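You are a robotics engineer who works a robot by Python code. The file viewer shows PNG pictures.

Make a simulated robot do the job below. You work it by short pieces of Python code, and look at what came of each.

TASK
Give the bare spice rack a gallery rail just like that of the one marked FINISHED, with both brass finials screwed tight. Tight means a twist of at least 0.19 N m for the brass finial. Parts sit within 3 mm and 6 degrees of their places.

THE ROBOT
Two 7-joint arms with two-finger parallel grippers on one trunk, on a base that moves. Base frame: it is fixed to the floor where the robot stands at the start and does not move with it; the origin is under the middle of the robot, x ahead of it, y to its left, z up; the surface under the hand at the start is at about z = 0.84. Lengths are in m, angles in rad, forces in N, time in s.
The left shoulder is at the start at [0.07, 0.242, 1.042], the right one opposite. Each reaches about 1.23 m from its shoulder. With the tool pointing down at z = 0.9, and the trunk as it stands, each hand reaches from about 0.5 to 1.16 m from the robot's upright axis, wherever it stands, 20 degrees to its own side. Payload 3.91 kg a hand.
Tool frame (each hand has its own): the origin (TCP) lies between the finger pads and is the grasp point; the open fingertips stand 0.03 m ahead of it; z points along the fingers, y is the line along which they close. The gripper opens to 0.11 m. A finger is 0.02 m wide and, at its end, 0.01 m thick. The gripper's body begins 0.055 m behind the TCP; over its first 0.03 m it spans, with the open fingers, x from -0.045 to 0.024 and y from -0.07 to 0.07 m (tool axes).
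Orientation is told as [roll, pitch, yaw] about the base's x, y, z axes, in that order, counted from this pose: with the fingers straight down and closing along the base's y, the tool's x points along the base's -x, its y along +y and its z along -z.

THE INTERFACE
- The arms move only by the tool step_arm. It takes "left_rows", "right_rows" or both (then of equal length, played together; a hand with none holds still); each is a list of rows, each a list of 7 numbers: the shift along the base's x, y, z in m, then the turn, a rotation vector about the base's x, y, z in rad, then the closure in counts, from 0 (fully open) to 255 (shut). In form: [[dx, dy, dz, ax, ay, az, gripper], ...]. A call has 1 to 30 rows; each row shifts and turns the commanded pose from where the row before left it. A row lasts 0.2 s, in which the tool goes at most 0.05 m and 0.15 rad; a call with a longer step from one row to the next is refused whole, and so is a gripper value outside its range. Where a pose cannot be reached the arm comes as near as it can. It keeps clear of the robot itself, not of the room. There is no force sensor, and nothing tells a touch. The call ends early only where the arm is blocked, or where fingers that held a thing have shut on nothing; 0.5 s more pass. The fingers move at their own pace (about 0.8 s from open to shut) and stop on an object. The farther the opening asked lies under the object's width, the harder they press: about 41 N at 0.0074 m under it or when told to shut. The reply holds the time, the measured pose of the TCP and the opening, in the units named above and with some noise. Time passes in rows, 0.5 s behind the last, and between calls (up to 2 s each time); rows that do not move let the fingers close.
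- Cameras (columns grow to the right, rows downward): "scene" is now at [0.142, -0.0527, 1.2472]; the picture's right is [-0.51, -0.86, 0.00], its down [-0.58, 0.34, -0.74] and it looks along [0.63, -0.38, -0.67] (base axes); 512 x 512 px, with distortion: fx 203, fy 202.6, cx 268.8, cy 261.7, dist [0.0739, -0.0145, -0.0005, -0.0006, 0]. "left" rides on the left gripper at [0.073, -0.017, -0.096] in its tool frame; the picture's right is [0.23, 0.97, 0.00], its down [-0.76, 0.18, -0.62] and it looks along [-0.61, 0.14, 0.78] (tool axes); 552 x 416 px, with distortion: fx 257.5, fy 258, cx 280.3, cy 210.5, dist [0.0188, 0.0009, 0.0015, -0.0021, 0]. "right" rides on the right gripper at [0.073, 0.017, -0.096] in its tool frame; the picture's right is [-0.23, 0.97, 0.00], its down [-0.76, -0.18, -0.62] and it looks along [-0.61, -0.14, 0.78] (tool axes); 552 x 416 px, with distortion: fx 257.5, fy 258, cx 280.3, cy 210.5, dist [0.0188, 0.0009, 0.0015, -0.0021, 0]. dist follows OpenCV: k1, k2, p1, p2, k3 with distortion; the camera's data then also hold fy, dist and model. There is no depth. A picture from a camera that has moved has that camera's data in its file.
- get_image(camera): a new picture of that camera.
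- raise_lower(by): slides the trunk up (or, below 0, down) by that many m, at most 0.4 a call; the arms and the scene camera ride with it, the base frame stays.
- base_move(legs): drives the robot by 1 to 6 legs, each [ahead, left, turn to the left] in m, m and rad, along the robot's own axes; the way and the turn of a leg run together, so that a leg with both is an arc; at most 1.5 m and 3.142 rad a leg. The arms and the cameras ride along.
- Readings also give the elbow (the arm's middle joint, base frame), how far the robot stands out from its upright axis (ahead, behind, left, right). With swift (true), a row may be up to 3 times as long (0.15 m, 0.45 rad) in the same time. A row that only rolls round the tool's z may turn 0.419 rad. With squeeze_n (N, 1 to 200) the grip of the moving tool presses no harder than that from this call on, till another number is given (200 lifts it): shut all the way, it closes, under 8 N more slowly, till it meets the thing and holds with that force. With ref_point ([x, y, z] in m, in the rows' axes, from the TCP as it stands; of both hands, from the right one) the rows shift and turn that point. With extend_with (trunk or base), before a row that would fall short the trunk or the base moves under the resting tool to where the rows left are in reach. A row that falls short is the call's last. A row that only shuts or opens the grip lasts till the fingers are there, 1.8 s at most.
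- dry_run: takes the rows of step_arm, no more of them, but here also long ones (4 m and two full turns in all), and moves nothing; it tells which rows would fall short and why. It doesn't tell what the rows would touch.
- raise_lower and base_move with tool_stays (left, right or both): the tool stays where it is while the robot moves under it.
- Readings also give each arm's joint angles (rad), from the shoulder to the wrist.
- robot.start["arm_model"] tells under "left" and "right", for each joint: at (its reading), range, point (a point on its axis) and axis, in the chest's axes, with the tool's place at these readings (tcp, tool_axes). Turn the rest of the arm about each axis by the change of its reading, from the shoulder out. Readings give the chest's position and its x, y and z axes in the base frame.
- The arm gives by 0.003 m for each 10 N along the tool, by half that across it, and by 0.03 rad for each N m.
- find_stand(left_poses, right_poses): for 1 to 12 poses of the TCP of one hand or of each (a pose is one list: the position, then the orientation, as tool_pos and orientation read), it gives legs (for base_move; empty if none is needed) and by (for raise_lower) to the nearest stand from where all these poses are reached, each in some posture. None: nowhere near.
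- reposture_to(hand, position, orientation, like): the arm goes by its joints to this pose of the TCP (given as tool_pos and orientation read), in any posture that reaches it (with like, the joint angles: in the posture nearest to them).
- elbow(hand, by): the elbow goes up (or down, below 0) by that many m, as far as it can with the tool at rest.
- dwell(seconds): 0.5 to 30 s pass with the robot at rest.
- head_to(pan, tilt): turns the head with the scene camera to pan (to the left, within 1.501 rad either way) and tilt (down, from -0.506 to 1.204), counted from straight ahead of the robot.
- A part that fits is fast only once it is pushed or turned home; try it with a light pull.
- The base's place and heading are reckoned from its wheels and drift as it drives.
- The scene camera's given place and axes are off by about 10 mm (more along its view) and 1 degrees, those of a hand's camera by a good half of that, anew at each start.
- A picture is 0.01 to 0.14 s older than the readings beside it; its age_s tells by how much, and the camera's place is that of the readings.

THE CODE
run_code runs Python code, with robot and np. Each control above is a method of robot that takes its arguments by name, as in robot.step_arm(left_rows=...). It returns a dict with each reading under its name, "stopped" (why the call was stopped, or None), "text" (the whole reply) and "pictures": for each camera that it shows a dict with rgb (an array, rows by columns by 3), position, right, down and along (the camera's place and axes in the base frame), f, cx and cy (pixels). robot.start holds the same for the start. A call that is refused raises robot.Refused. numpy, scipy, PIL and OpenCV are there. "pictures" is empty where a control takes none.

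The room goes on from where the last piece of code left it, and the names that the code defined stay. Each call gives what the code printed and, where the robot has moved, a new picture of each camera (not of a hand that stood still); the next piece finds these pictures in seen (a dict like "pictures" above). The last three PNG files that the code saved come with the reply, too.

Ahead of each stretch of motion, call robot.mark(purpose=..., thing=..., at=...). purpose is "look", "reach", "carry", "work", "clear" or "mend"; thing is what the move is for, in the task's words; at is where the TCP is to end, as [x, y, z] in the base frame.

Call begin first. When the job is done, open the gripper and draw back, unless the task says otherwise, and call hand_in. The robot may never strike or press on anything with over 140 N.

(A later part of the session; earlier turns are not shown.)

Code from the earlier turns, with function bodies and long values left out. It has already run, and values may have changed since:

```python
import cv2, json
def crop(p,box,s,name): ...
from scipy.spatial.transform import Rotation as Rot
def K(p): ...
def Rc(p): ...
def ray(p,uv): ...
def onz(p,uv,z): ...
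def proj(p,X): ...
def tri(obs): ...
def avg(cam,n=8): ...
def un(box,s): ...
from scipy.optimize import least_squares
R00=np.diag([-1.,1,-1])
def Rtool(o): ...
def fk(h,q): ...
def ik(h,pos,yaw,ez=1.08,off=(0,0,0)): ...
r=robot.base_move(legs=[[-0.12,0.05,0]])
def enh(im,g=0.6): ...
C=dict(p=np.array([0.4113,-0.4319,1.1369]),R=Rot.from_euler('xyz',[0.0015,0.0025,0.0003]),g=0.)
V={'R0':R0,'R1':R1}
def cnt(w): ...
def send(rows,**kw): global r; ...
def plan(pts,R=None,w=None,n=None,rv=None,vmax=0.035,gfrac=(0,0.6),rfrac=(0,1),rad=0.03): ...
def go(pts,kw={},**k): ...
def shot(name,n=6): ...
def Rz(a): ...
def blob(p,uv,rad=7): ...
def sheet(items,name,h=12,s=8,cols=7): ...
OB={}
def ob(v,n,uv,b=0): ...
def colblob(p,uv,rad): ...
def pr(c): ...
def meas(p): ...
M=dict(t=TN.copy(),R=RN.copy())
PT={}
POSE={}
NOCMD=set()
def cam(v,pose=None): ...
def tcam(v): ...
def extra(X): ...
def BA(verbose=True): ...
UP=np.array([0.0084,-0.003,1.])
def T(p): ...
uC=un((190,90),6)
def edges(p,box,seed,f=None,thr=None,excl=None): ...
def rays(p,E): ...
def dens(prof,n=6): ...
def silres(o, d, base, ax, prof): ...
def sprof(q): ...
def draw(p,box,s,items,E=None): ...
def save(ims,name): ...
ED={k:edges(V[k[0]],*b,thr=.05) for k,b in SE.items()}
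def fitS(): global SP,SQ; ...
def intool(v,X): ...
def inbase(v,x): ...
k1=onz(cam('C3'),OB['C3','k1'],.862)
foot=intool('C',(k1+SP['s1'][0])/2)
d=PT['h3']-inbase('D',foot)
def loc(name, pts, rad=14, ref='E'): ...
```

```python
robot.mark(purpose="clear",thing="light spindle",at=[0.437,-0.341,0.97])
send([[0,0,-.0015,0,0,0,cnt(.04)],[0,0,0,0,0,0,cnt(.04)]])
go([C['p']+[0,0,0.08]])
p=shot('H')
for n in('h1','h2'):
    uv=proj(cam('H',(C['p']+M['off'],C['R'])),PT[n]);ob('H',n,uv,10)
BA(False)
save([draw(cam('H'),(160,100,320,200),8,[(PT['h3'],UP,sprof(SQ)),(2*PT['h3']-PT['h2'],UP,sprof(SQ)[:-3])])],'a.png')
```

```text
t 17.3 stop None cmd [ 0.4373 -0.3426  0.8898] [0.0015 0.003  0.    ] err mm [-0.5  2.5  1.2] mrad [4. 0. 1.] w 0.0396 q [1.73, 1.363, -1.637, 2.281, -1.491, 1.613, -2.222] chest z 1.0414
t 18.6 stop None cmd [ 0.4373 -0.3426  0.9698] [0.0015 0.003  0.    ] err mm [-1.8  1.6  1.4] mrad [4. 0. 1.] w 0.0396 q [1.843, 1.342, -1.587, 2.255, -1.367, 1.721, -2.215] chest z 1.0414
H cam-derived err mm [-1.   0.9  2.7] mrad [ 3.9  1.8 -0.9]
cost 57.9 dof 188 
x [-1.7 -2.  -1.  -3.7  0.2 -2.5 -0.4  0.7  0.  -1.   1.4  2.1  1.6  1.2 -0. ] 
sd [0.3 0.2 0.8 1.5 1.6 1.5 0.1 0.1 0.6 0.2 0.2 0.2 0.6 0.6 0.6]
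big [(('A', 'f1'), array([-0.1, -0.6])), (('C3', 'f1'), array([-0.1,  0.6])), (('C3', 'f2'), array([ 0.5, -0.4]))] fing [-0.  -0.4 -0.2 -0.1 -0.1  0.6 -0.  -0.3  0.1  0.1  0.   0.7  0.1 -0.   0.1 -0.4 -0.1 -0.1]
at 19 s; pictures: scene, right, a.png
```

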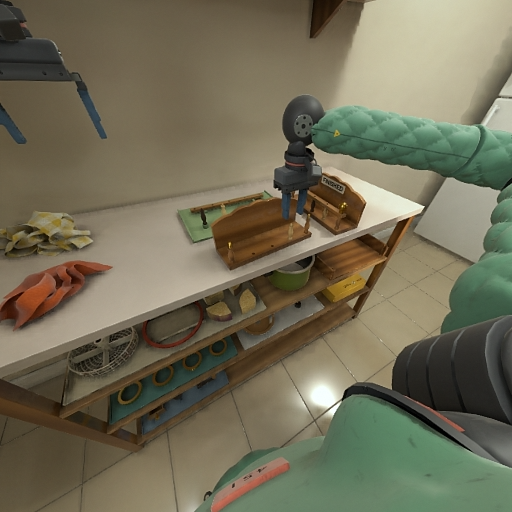

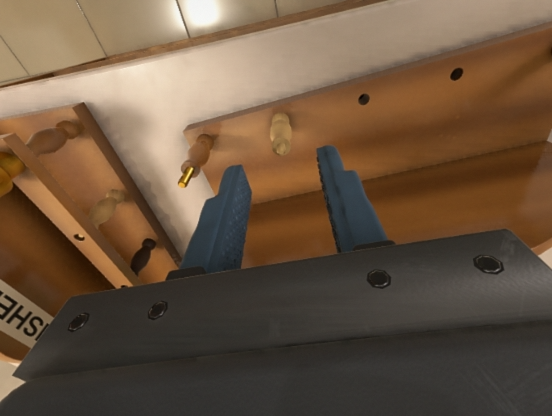

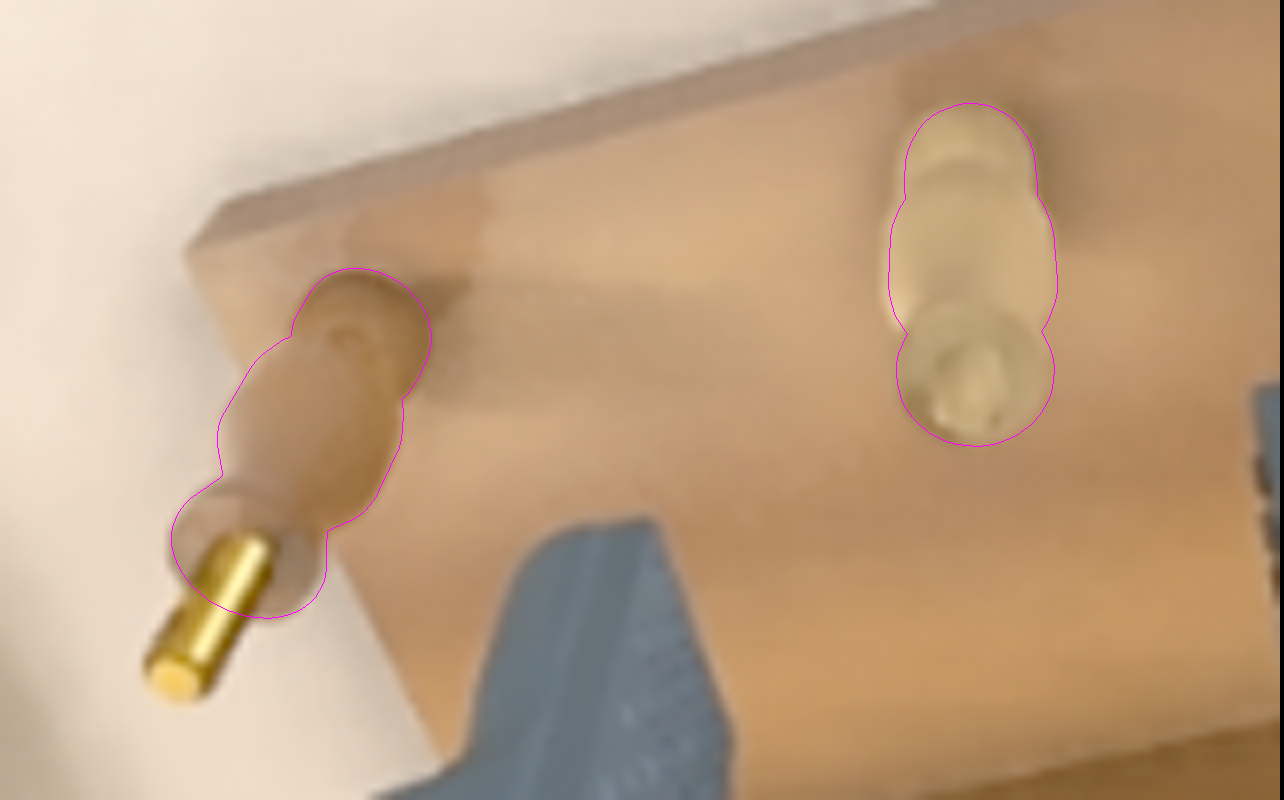

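```python
fitS()
robot.mark(purpose="reach",thing="dark spindle",at=[0.6464,-0.135,0.898])
g=T([0.6464,-0.135,0.8985])
go([[C['p'][0],C['p'][1],1.035],[g[0],g[1],1.035],g],vmax=0.042,rad=0.06)
p=shot('I')
save([draw(cam('I',(C['p']+M['off'],Rot.from_rotvec(M['roff'])*C['R'])),(120,120,350,260),6,[(*SP[k],sprof(SQ)) for k in('s2','s3')])],'a.png')
```

```text
777.038844710595 1264 [48.7  6.8  5.7  4.5 11.   8.  25.7  7.6  7.4 10.7  0.1  4.2  8.4  2.4  1.8] {'s1': (array([ 0.6412, -0.2754,  0.863 ]), array([-0.0034, -0.0013,  1.    ])), 's2': (array([ 0.6435, -0.2056,  0.8626]), array([0.009 , 0.0043, 1.    ])), 's3': (array([ 0.6463, -0.1353,  0.8616]), array([0.0134, 0.0185, 1.    ]))}
t 21.9 stop None cmd [ 0.6474 -0.1364  0.8964] [0.0015 0.003  0.    ] err mm [-0.3  1.7  2.9] mrad [-4. -1. -1.] w 0.0396 q [1.719, 0.784, -1.658, 1.838, -1.473, 1.559, -2.093] chest z 1.0395
I cam-derived err mm [-0.3  1.6  2.9] mrad [-3.3 -0.  -0.8]
at 22 s; pictures: scene, right, a.png
```

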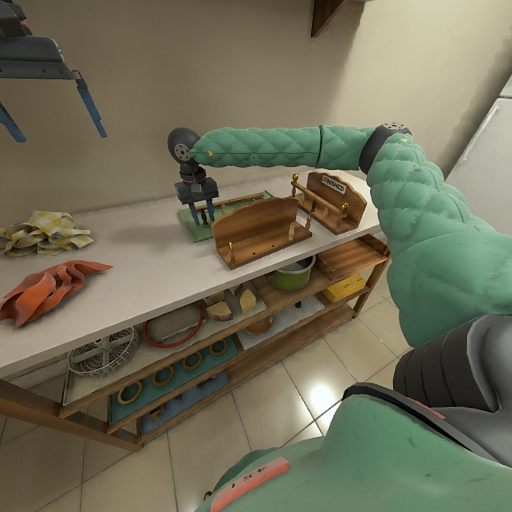

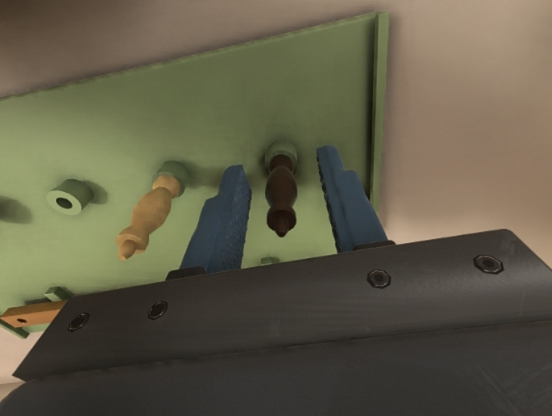

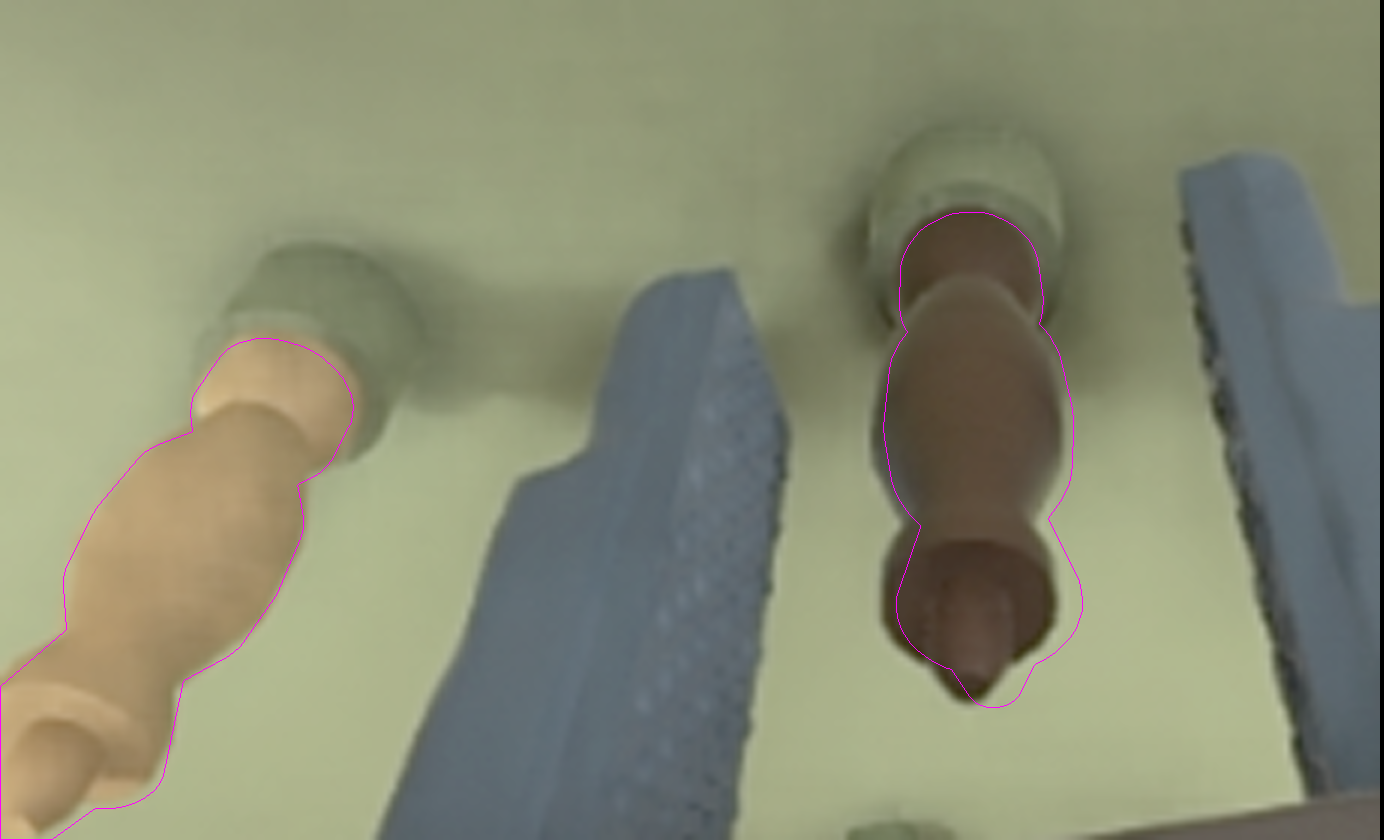

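```python
send([[0,-.0005,0,0,0,0,C['g']],[0,0,0,0,0,0,255]])
p=shot('I2')
def fitHand(v,E,x0=(0,0,36.3),zs=.3):
    o,d=rays(tcam(v),E)
    def f(x): return np.r_[silres(o,d,x[:3]/1e3,np.array([x[3]/100,x[4]/100,-1]),sprof(SQ))/.2,(x[2]-x0[2])/zs*5,x[3:]/.3]
    s=least_squares(f,np.r_[x0,0,0],loss='soft_l1');print(v,s.x,s.cost,len(E));return s.x
fitHand('C',ED['C','s1'])
E=edges(V['I'],(255,140,310,250),(282,195),thr=.06);x=fitHand('I',E,(0,0,37.0))
save([draw(tcam(v),(240,130,330,250),6,[(np.array(b),np.array([0,0,-1.]),sprof(SQ))]) for v,b in(('C2',foot),('I2',[x[0]/1e3,0,.037]))],'a.png')
```

```text
t 23.7 stop None cmd [ 0.6474 -0.1369  0.8964] [0.0015 0.003  0.    ] err mm [-0.7  1.8  3.2] mrad [-1. -4. -0.] w 0.0148 q [1.719, 0.785, -1.656, 1.84, -1.475, 1.559, -2.091] chest z 1.0395
I2 cam-derived err mm [-0.9  1.1  3.5] mrad [-0.2 -1.5 -1. ]
C [-1.667  -0.1237 36.252  -0.1129 -0.0963] 82.89301950750576 163
I [ 0.4119 -0.5528 37.0891 -1.005  -0.2355] 291.8902906152774 126
at 24 s; pictures: scene, right, a.png
```

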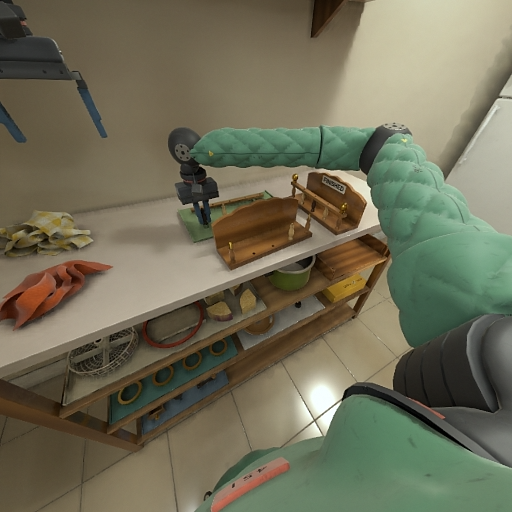

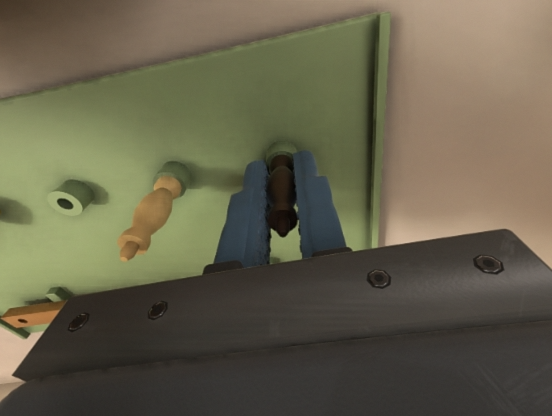

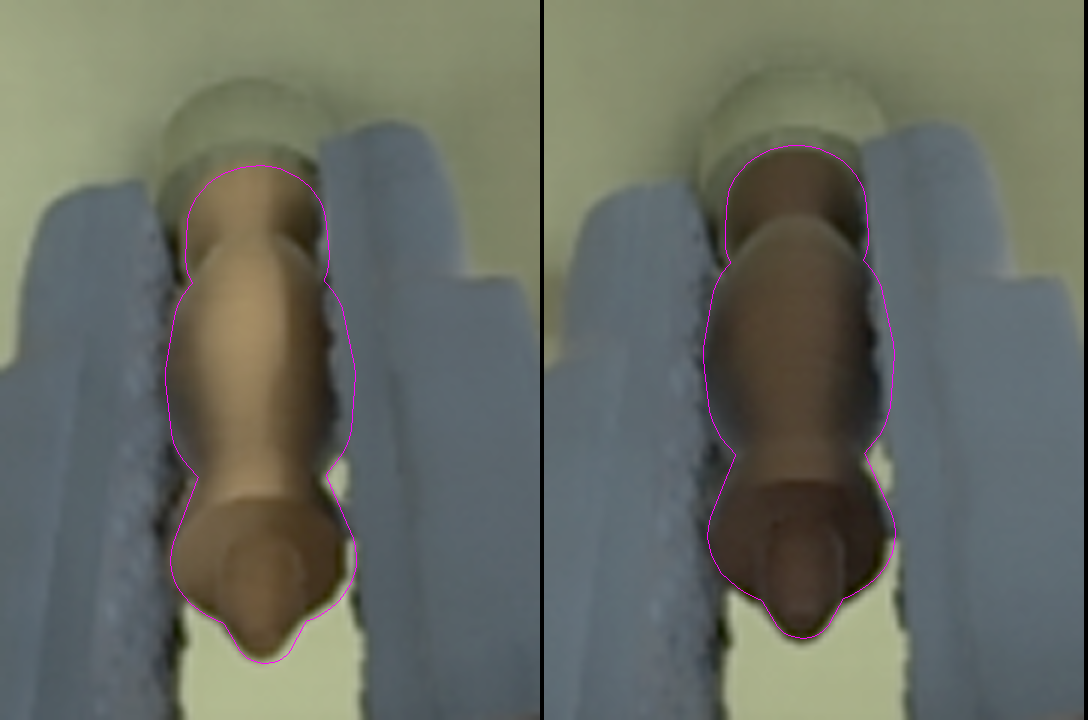

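```python
foot2=np.array([0.0002,0,0.0372])
OFFR=np.array([-.0011,.0019,.0022])
tg=PT['h2']+[0.0002,-0.0001,0.0372]-OFFR
robot.mark(purpose="carry",thing="dark spindle",at=[float(v) for v in tg+OFFR])
go([[C['p'][0],C['p'][1],1.055],[tg[0],tg[1],1.055],tg+[0,0,.019]],vmax=0.04,rad=0.06)
p=shot('J');NOCMD|={'I','I2','F','G'}
ob('J','h1',proj(cam('J',(C['p']+OFFR,C['R'])),PT['h1']),14)
pose=(C['p']+OFFR,POSE['E'][1]);print(onz(cam('J',pose),OB['J','h1'],PT['h1'][2])-PT['h1'])
save([draw(cam('J',pose),(245,120,325,200),9,[(PT['h2'],UP,[(0,4.1)])]),draw(tcam('J'),(240,130,330,250),6,[(foot2,np.array([0,0,-1.]),sprof(SQ))])],'a.png')
```

```text
t 27.9 stop None cmd [ 0.4368 -0.2753  0.9086] [0.0015 0.003  0.    ] err mm [-2.   1.6  2. ] mrad [-2. -2. -2.] w 0.0148 q [1.759, 1.241, -1.628, 2.314, -1.452, 1.616, -2.066] chest z 1.0404
J cam-derived err mm [-2.8  1.4  1.6] mrad [-1.9  0.9 -2.7]
[0.0005 0.0007 0.    ]
at 28 s; pictures: scene, right, a.png
```

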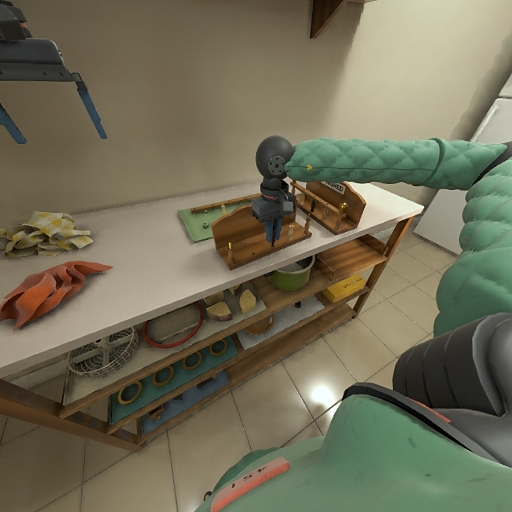

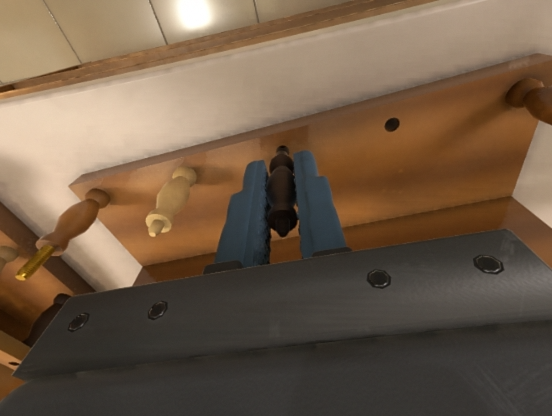

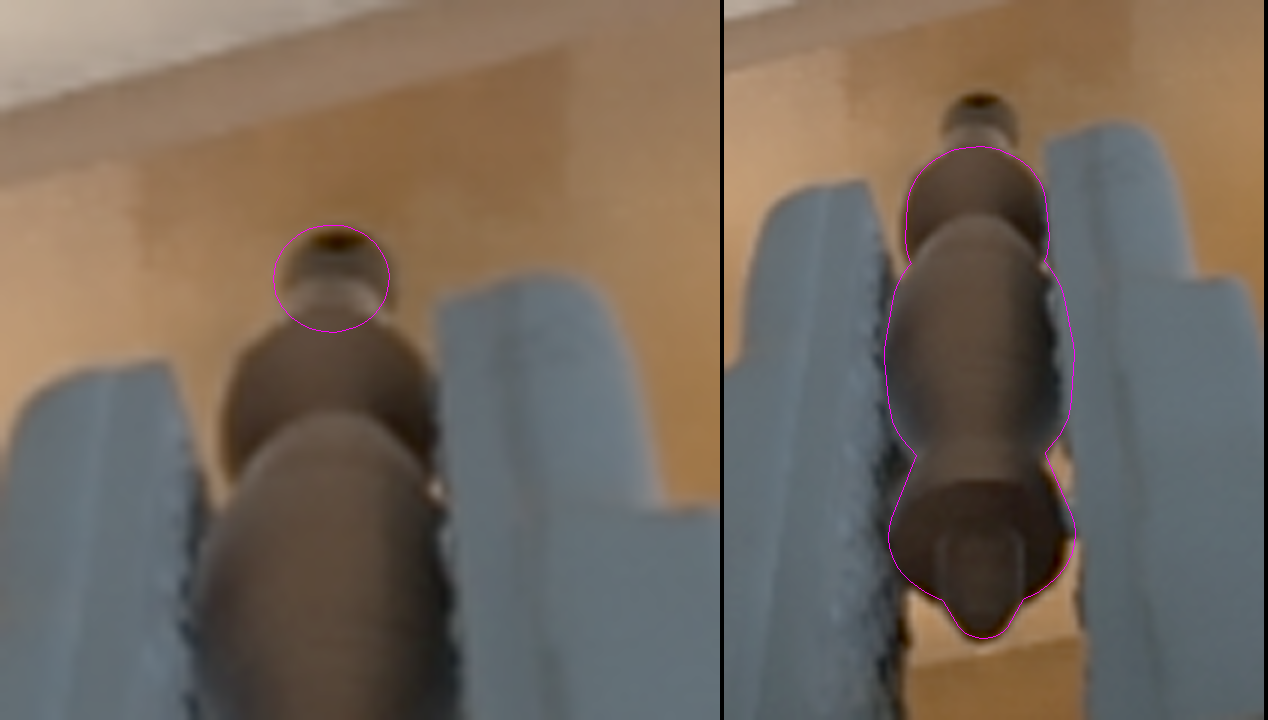

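```python
robot.mark(purpose="work",thing="dark spindle",at=[float(v) for v in tg+OFFR])
c=C['p']+[.0005,.0006,0]
go([c+[0,0,-.004],c+[0,0,-.023]],n=6,rad=.002)
p=shot('K')
go([C['p']+[0,0,0.0055]],n=2)
p=shot('K2')
for v in('K','K2'):
    uv=np.array([403,137.])
    for i in range(2):uv,dd=blob(V[v],uv,14)
    print(v,uv,dd)
save([draw(tcam(v),(240,130,330,250),7,[(foot2,np.array([0,0,-1.]),sprof(SQ))]) for v in('K','K2')],'a.png')
```

```text
t 29.4 stop None cmd [ 0.4373 -0.2747  0.8856] [0.0015 0.003  0.    ] err mm [-1.8  1.2  5.9] mrad [-2. -3. -2.] w 0.0148 q [1.726, 1.243, -1.639, 2.318, -1.489, 1.592, -2.066] chest z 1.0415
K cam-derived err mm [-1.6  2.4  5.1] mrad [-0.  -1.7 -1.9]
t 30.1 stop None cmd [ 0.4373 -0.2747  0.8911] [0.0015 0.003  0.    ] err mm [-2.2  1.2  1.9] mrad [-2. -3. -2.] w 0.0148 q [1.728, 1.243, -1.635, 2.32, -1.485, 1.597, -2.065] chest z 1.0398
K2 cam-derived err mm [-1.6  1.8  1.3] mrad [-0.8 -0.8 -1.8]
K [402.6321 135.7318] 15.345023242226098
K2 [402.2635 135.5626] 15.220706752254973
at 30 s; pictures: scene, right, a.png
```

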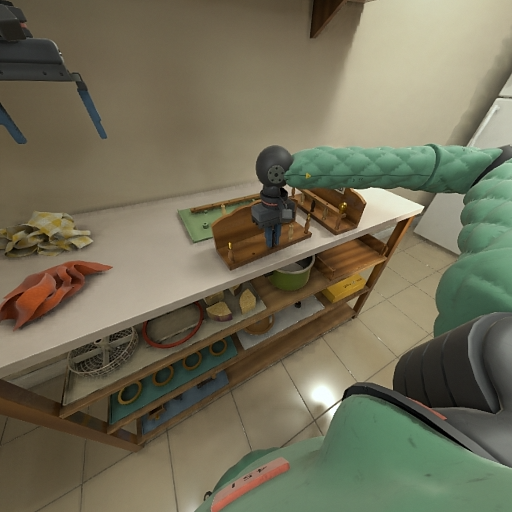

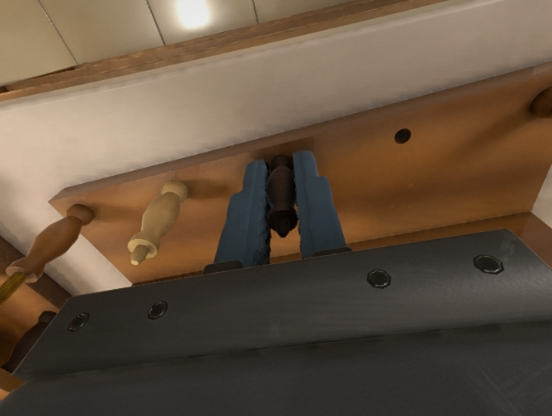

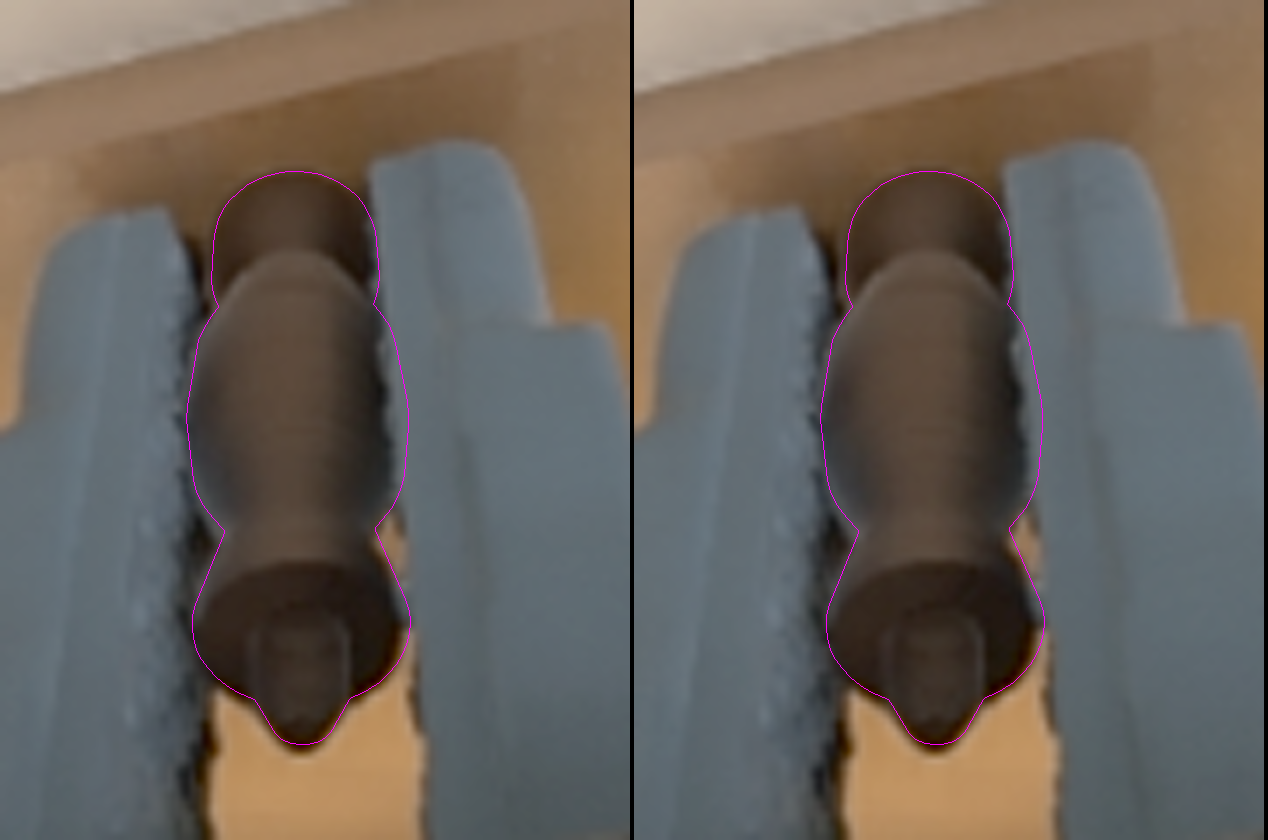

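```python
robot.mark(purpose="clear",thing="dark spindle",at=[0.436,-0.273,0.892])
send([[0,0,-.001,0,0,0,cnt(.04)],[0,0,0,0,0,0,cnt(.04)]])
robot.mark(purpose="reach",thing="second light spindle",at=[0.6436,-0.2055,0.898])
g=np.array([0.6436,-0.2055,0.8988])-[-.0004,.0016,.0027]
go([[C['p'][0],C['p'][1],1.035],[g[0],g[1],1.035],g],vmax=0.042,rad=0.06)
p=shot('L');NOCMD|={'K','K2'}
E=edges(V['L'],(255,140,310,250),(282,195),thr=.05);x=fitHand('L',E,(0,0,36.8))
save([draw(tcam('L'),(240,130,330,250),6,[(x[:3]/1e3,np.array([x[3]/100,x[4]/100,-1.]),sprof(SQ))])],'a.png')
```

```text
t 30.7 stop None cmd [ 0.4373 -0.2747  0.8901] [0.0015 0.003  0.    ] err mm [-2.5  3.2  2.4] mrad [-2. -2. -2.] w 0.0398 q [1.728, 1.241, -1.635, 2.32, -1.485, 1.595, -2.063] chest z 1.0399
t 34.0 stop None cmd [ 0.644  -0.2071  0.8961] [0.0015 0.003  0.    ] err mm [-1.1  0.5  2. ] mrad [-2. -2. -2.] w 0.0398 q [1.712, 0.894, -1.649, 1.854, -1.485, 1.573, -2.183] chest z 1.0407
L cam-derived err mm [-1.   2.1  1.5] mrad [-0.7  1.3 -0.7]
L [-0.7718 -0.4012 36.1764 -0.7694 -0.1589] 95.22182068496312 158
at 34 s; pictures: scene, right, a.png
```

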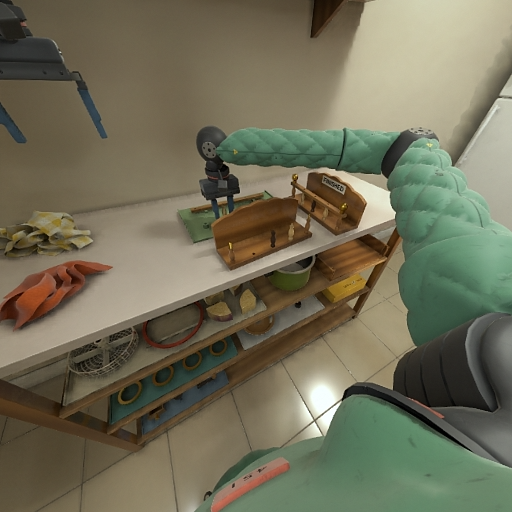

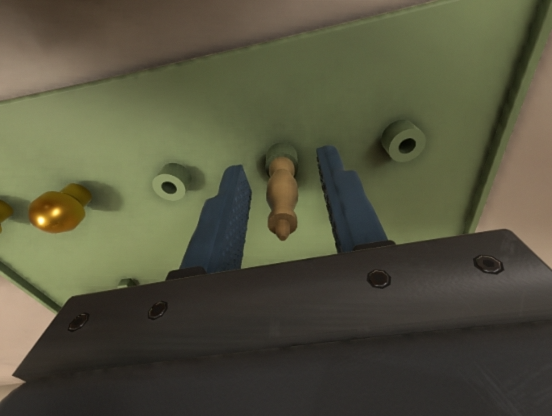

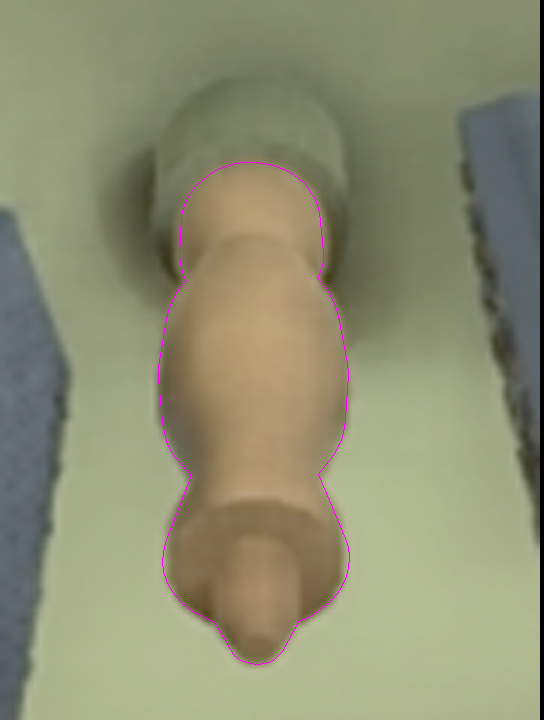

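```python
send([[0,0,0,0,0,0,255]])
foot3=np.array([-0.0008,-.0002,0.0360])
OFFR=np.array([-.0019,.0015,.0020])
tg=PT['h1']+[-0.0008,0.0002,0.0360]-OFFR
assert 0.013<r['right_width']<0.017
robot.mark(purpose="carry",thing="second light spindle",at=[float(v) for v in tg+OFFR])
go([[C['p'][0],C['p'][1],1.055],[tg[0],tg[1],1.055],tg+[0,0,.021]],vmax=0.04,rad=0.06)
p=shot('N')
pose=(C['p']+OFFR,Rot.from_rotvec([-.001,-.001,-.002])*C['R'])
save([draw(cam('N',pose),(245,120,325,200),9,[(PT['h1'],UP,[(0,4.1)])]),draw(tcam('N'),(240,130,330,250),6,[(foot3,np.array([0,0,-1.]),sprof(SQ))])],'a.png')
```

```text
t 35.8 stop None cmd [ 0.644  -0.2071  0.8961] [0.0015 0.003  0.    ] err mm [-0.1  2.8  2.5] mrad [ 2. -3. -2.] w 0.0146 q [1.71, 0.894, -1.646, 1.852, -1.484, 1.573, -2.185] chest z 1.0408
t 39.4 stop None cmd [ 0.4345 -0.207   0.9097] [0.0015 0.003  0.    ] err mm [-2.3  1.2  1.1] mrad [ 1. -4. -2.] w 0.0146 q [1.763, 1.11, -1.628, 2.335, -1.438, 1.592, -1.916] chest z 1.0406
N cam-derived err mm [-1.8  2.1  2.2] mrad [ 1.3  0.5 -3. ]
at 39 s; pictures: scene, right, a.png
```

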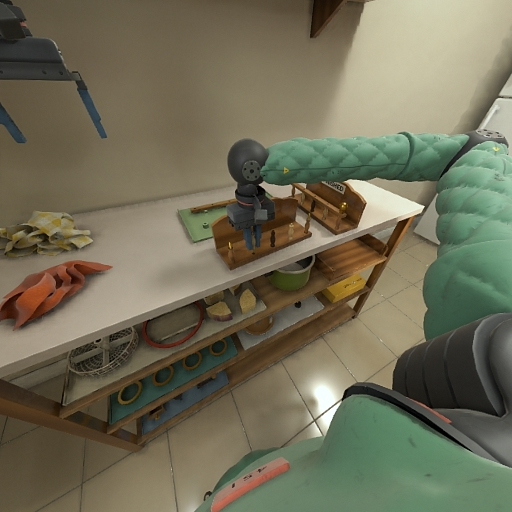

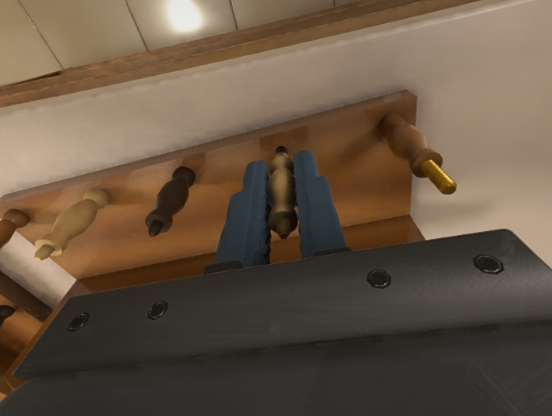

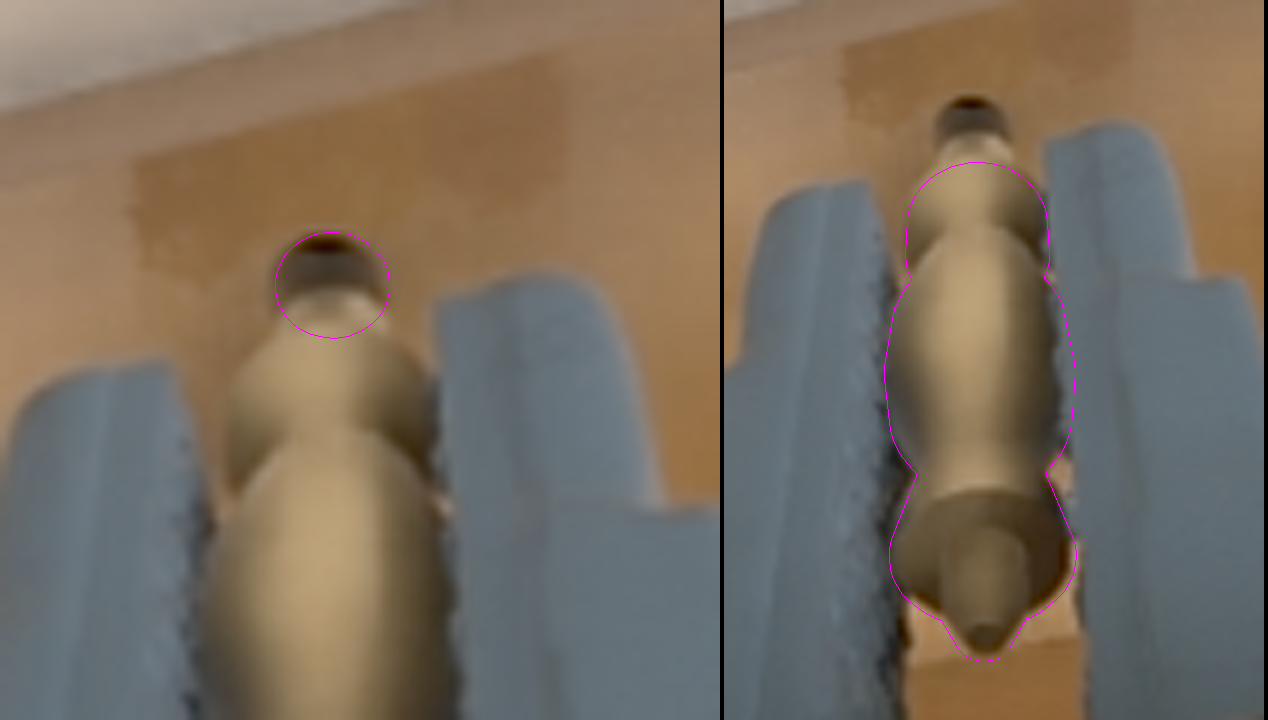

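```python
robot.mark(purpose="work",thing="second light spindle",at=[float(v) for v in tg+OFFR])
c=C['p']+[.0005,-.0004,0]
go([c+[0,0,-.004],c+[0,0,-.0245]],n=6,rad=.002)
p=shot('O')
go([C['p']+[0,0,0.0057]],n=2)
p=shot('O2');NOCMD|={'O','O2'}
def shift(a,b,box):
    x0,y0,x1,y1=box;f=lambda v:cv2.cvtColor(V[v]['rgb'],cv2.COLOR_RGB2GRAY).astype('f4')
    W=np.array([[1,0,x0],[0,1,y0]],'f4');cc,W=cv2.findTransformECC(f(a)[y0:y1,x0:x1].copy(),f(b),W,cv2.MOTION_TRANSLATION,(3,100,1e-6),None,3);return W[:,2]-[x0,y0]
print(shift('O','O2',(380,100,480,215)),shift('O','O2',(120,170,200,255)))
save([draw(tcam(v),(240,130,330,250),7,[(foot3,np.array([0,0,-1.]),sprof(SQ))]) for v in('O','O2')],'a.png')
```

```text
t 41.3 stop None cmd [ 0.435  -0.2074  0.8852] [0.0015 0.003  0.    ] err mm [-1.6  2.6  7.9] mrad [-6. -5.  1.] w 0.0149 q [1.731, 1.108, -1.641, 2.337, -1.48, 1.578, -1.918] chest z 1.0396
O cam-derived err mm [-2.8  2.6  6.7] mrad [-5.9 -2.7  0.3]
t 42.1 stop None cmd [ 0.435  -0.2074  0.8909] [0.0015 0.003  0.    ] err mm [-1.7  1.7  2.1] mrad [-6. -3. -1.] w 0.0145 q [1.759, 1.11, -1.663, 2.337, -1.468, 1.569, -1.92] chest z 1.0376
O2 cam-derived err mm [-1.6  1.9  2.4] mrad [-3.5 -0.2 -1. ]
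[ 1.211  -0.9648] [ 0.8596 -0.6258]
at 42 s; pictures: scene, right, a.png
```

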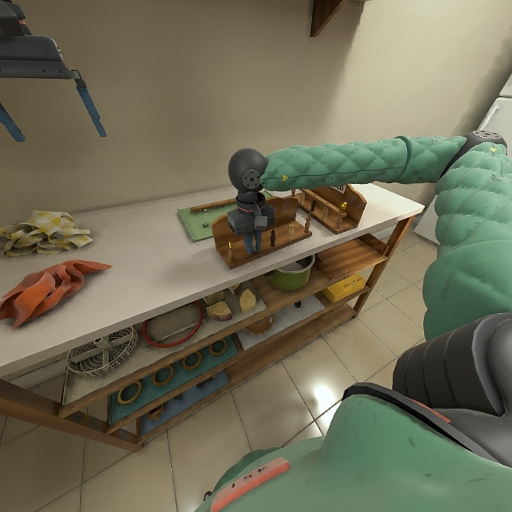

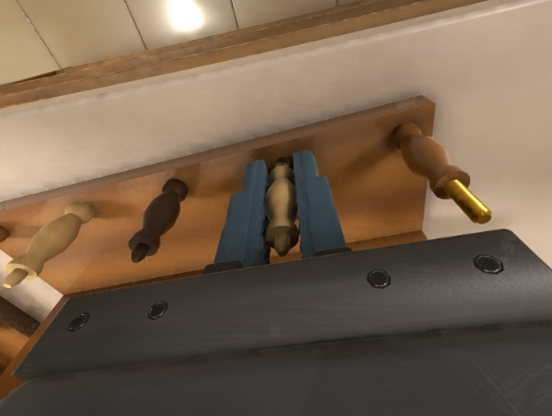

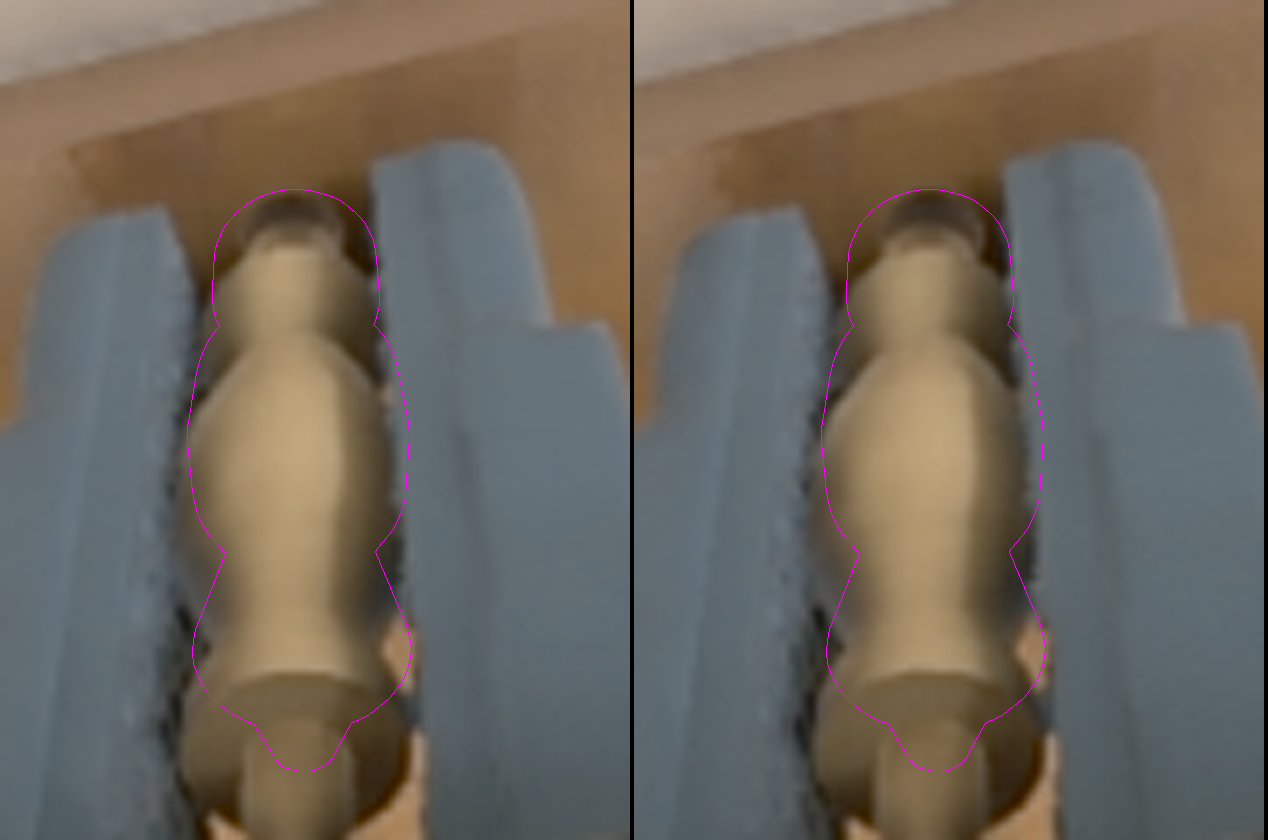

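```python
crop(enh(V['O2']['rgb'],.45),(255,145,310,200),16,'a.png')
crop(enh(V['O2']['rgb'],.45),(255,205,310,265),16,'b.png')
save([cv2.resize(enh(V[v]['rgb'],.45)[138:178,264:300].copy(),None,fx=10,fy=10,interpolation=cv2.INTER_CUBIC) for v in('C3','E','J','N')],'c.png')
```

```text
at 42 s; pictures: a.png, b.png, c.png
```

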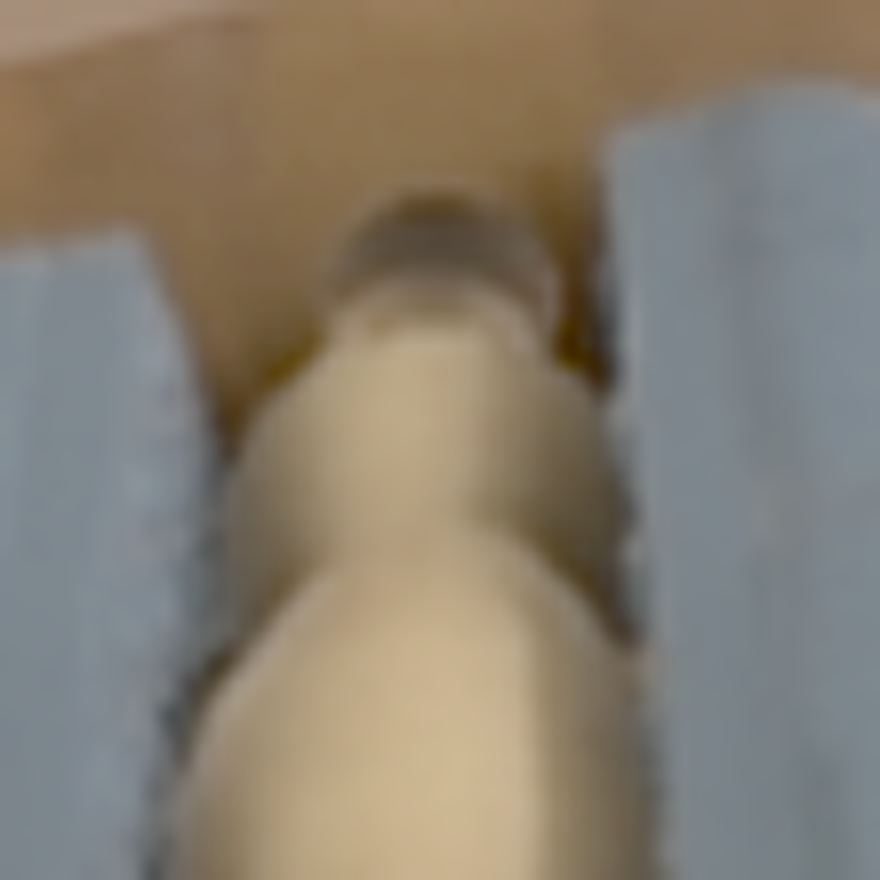

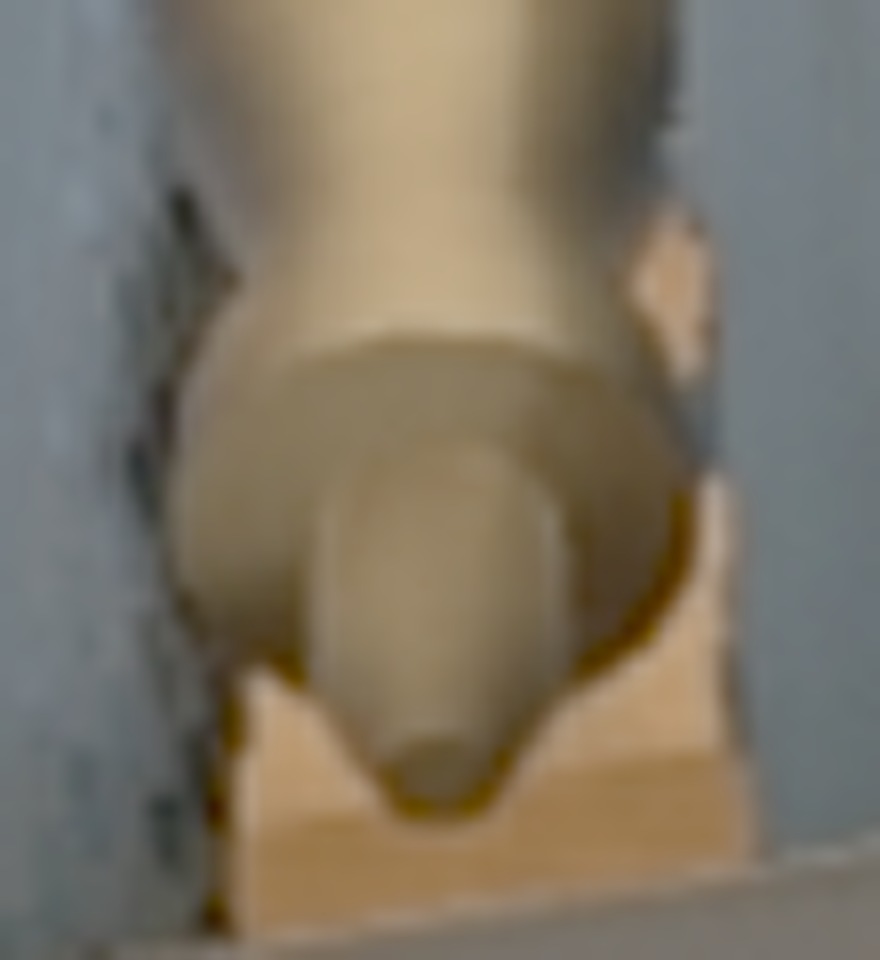

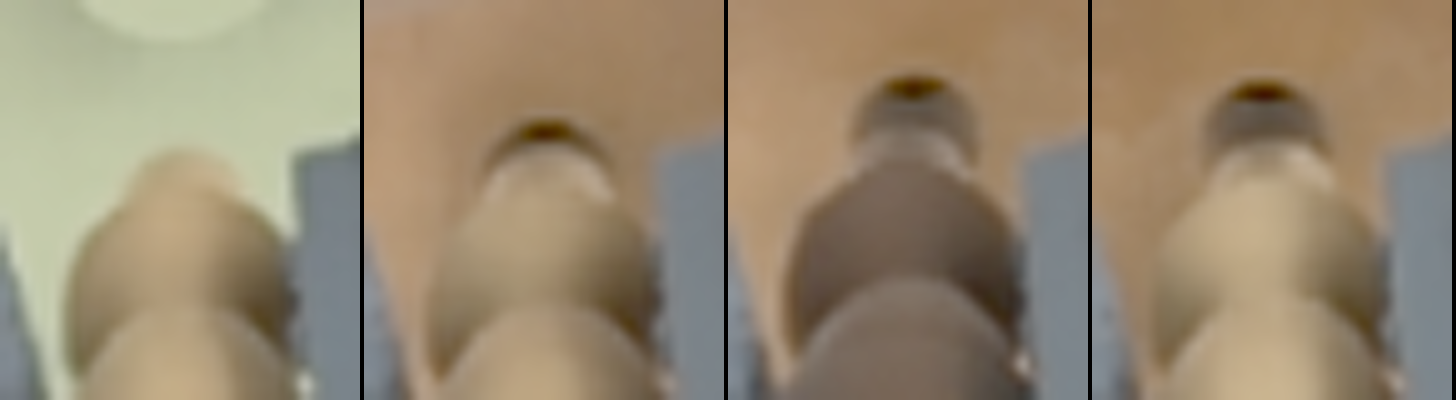

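```python
t=tcam('O2');ua_=un((255,145),16);ub_=un((255,205),16)
def circ(c,rr,ax=np.array([0,0,-1.])):
    ax=ax/np.linalg.norm(ax);e1=np.cross(ax,[0,1,0]);e1/=np.linalg.norm(e1);e2=np.cross(ax,e1);a=np.linspace(0,2*np.pi,120)[:,None]
    U=proj(t,np.array(c)+rr*(np.cos(a)*e1+np.sin(a)*e2));return np.array([U[:,0].min(),U[:,0].max(),U[:,1].min(),U[:,1].max()])
print('ref C: shoulder',uC(473,744),uC(650,744),'tip',uC(563,893),'collar top',uC(556,407),'pin top C3',138+14.5-.5)
for L,lt in((49,9),(50,8),(50,9)):
    b=np.array([-.0015,0,.0363]);print(L,lt,circ(b-[0,0,L/1e3],.0065),proj(t,b-[0,0,(L+lt)/1e3]),circ(b,.0068))
for l in(8,9,10,11,12):print(l,circ(b+[0,0,l/1e3],.0038))
print('now: shoulder',ub_(168,335),ub_(695,335),'tip',ub_(435,780),'collar top',ua_(430,325),'pin top',ua_(435,275),'hole top',ua_(438,187))
for z in(.022,.024,.026,.028):
    print(z,'sh',onz(t,ub_(430,335),z-.05)-[.0065,0,0],circ(onz(t,ub_(430,335),z-.05)-[.0065,0.0013,0],.0065),'tip',onz(t,ub_(435,780),z-.0585),'col',onz(t,ua_(430,325),z)-[.0068,0,0],'pin',onz(t,ua_(435,275),z+.01)-[.0038,0,0])
print('hole',[onz(t,ua_(438,187),z)-[.0041,0,0] for z in(.0365,.0375,.0385)],PT['h1'])
```

```text
ref C: shoulder [268.4167 213.5833] [297.9167 213.5833] tip [283.4167 238.4167] collar top [282.25   157.4167] pin top C3 152.0
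49 9 [268.4438 298.3904 212.1771 234.6871] [283.7043 238.5614] [270.6468 293.9732 157.2966 177.9819]
50 8 [268.3677 298.5263 213.693  236.2509] [283.7043 238.5614] [270.6468 293.9732 157.2966 177.9819]
50 9 [268.3677 298.5263 213.693  236.2509] [283.7379 240.3215] [270.6468 293.9732 157.2966 177.9819]
8 [275.9254 288.4369 155.6717 166.9634]
9 [275.9406 288.3901 154.9087 166.1682]
10 [275.9557 288.3437 154.1533 165.3807]
11 [275.9706 288.2977 153.4054 164.6008]
12 [275.9853 288.2522 152.6649 163.8284]
now: shoulder [265.0312 225.4688] [297.9688 225.4688] tip [281.7188 253.2812] collar top [281.4062 164.8438] pin top [281.7188 161.7188] hole top [281.9062 156.2188]
0.022 sh [ 0.0047  0.0019 -0.028 ] [264.4093 299.3048 225.7332 250.7247] tip [ 0.0062  0.0008 -0.0365] col [0.0014 0.0016 0.022 ] pin [0.0009 0.001  0.032 ]
0.024 sh [ 0.0029  0.0015 -0.026 ] [264.8721 298.8175 225.7257 250.0648] tip [ 0.004   0.0003 -0.0345] col [0.0003 0.0013 0.024 ] pin [-0.0001  0.0008  0.034 ]
0.026 sh [ 0.0012  0.0011 -0.024 ] [265.3104 298.356  225.7186 249.4385] tip [ 0.0018 -0.0002 -0.0325] col [-0.0007  0.0011  0.026 ] pin [-0.0011  0.0006  0.036 ]
0.028 sh [-0.0006  0.0007 -0.022 ] [265.7261 297.9183 225.7119 248.8434] tip [-0.0004 -0.0006 -0.0305] col [-0.0018  0.0009  0.028 ] pin [-0.0022  0.0004  0.038 ]
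hole [array([0.0016, 0.0014, 0.0365]), array([0.0011, 0.0013, 0.0375]), array([0.0007, 0.0012, 0.0385])] [ 0.4334 -0.2057  0.8547]
at 42 s; pictures: none, as the robot has not moved
```

```python
for v in('O','O2'):print(v,V[v]['rgb'][152:168,281:284].mean((1,2)).round())
robot.mark(purpose="mend",thing="second light spindle",at=[0.433,-0.2055,0.895])
th=0.045
# pin tip moves -0.0026 in x; TCP is 0.037 above the tip
go([C['p']+[0,0,.0015],C['p']+[-.0026+.037*th,.0003,.0017]],rv=[0,th,0],n=4,rad=.001,rfrac=(.2,1))
p=shot('P');NOCMD|={'P'}
print(V['P']['rgb'][152:168,281:284].mean((1,2)).round())
save([cv2.resize(enh(V[v]['rgb'],.45)[148:178,268:296].copy(),None,fx=16,fy=16,interpolation=cv2.INTER_CUBIC) for v in('O','O2','P')],'c.png')
```

```text
O [ 44.  43.  43.  41.  42.  31.  16.  16.  17.  25.  34.  40.  48.  77. 102. 100.]
O2 [43. 43. 42. 41. 40. 21. 14. 16. 16. 20. 29. 37. 43. 65. 91. 91.]
t 43.2 stop None cmd [ 0.4341 -0.2071  0.8926] [0.0015 0.048  0.    ] err mm [-0.4  1.5  1.3] mrad [-2. -1.  1.] w 0.0145 q [1.756, 1.103, -1.66, 2.32, -1.422, 1.587, -1.929] chest z 1.038
P cam-derived err mm [-2.2  1.6  0.9] mrad [-4.7  1.3  0.5]
[ 44.  44.  44.  42.  39.  37.  34.  34.  19.  22.  50.  64.  67.  83. 104. 104.]
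at 43 s; pictures: scene, c.png
```

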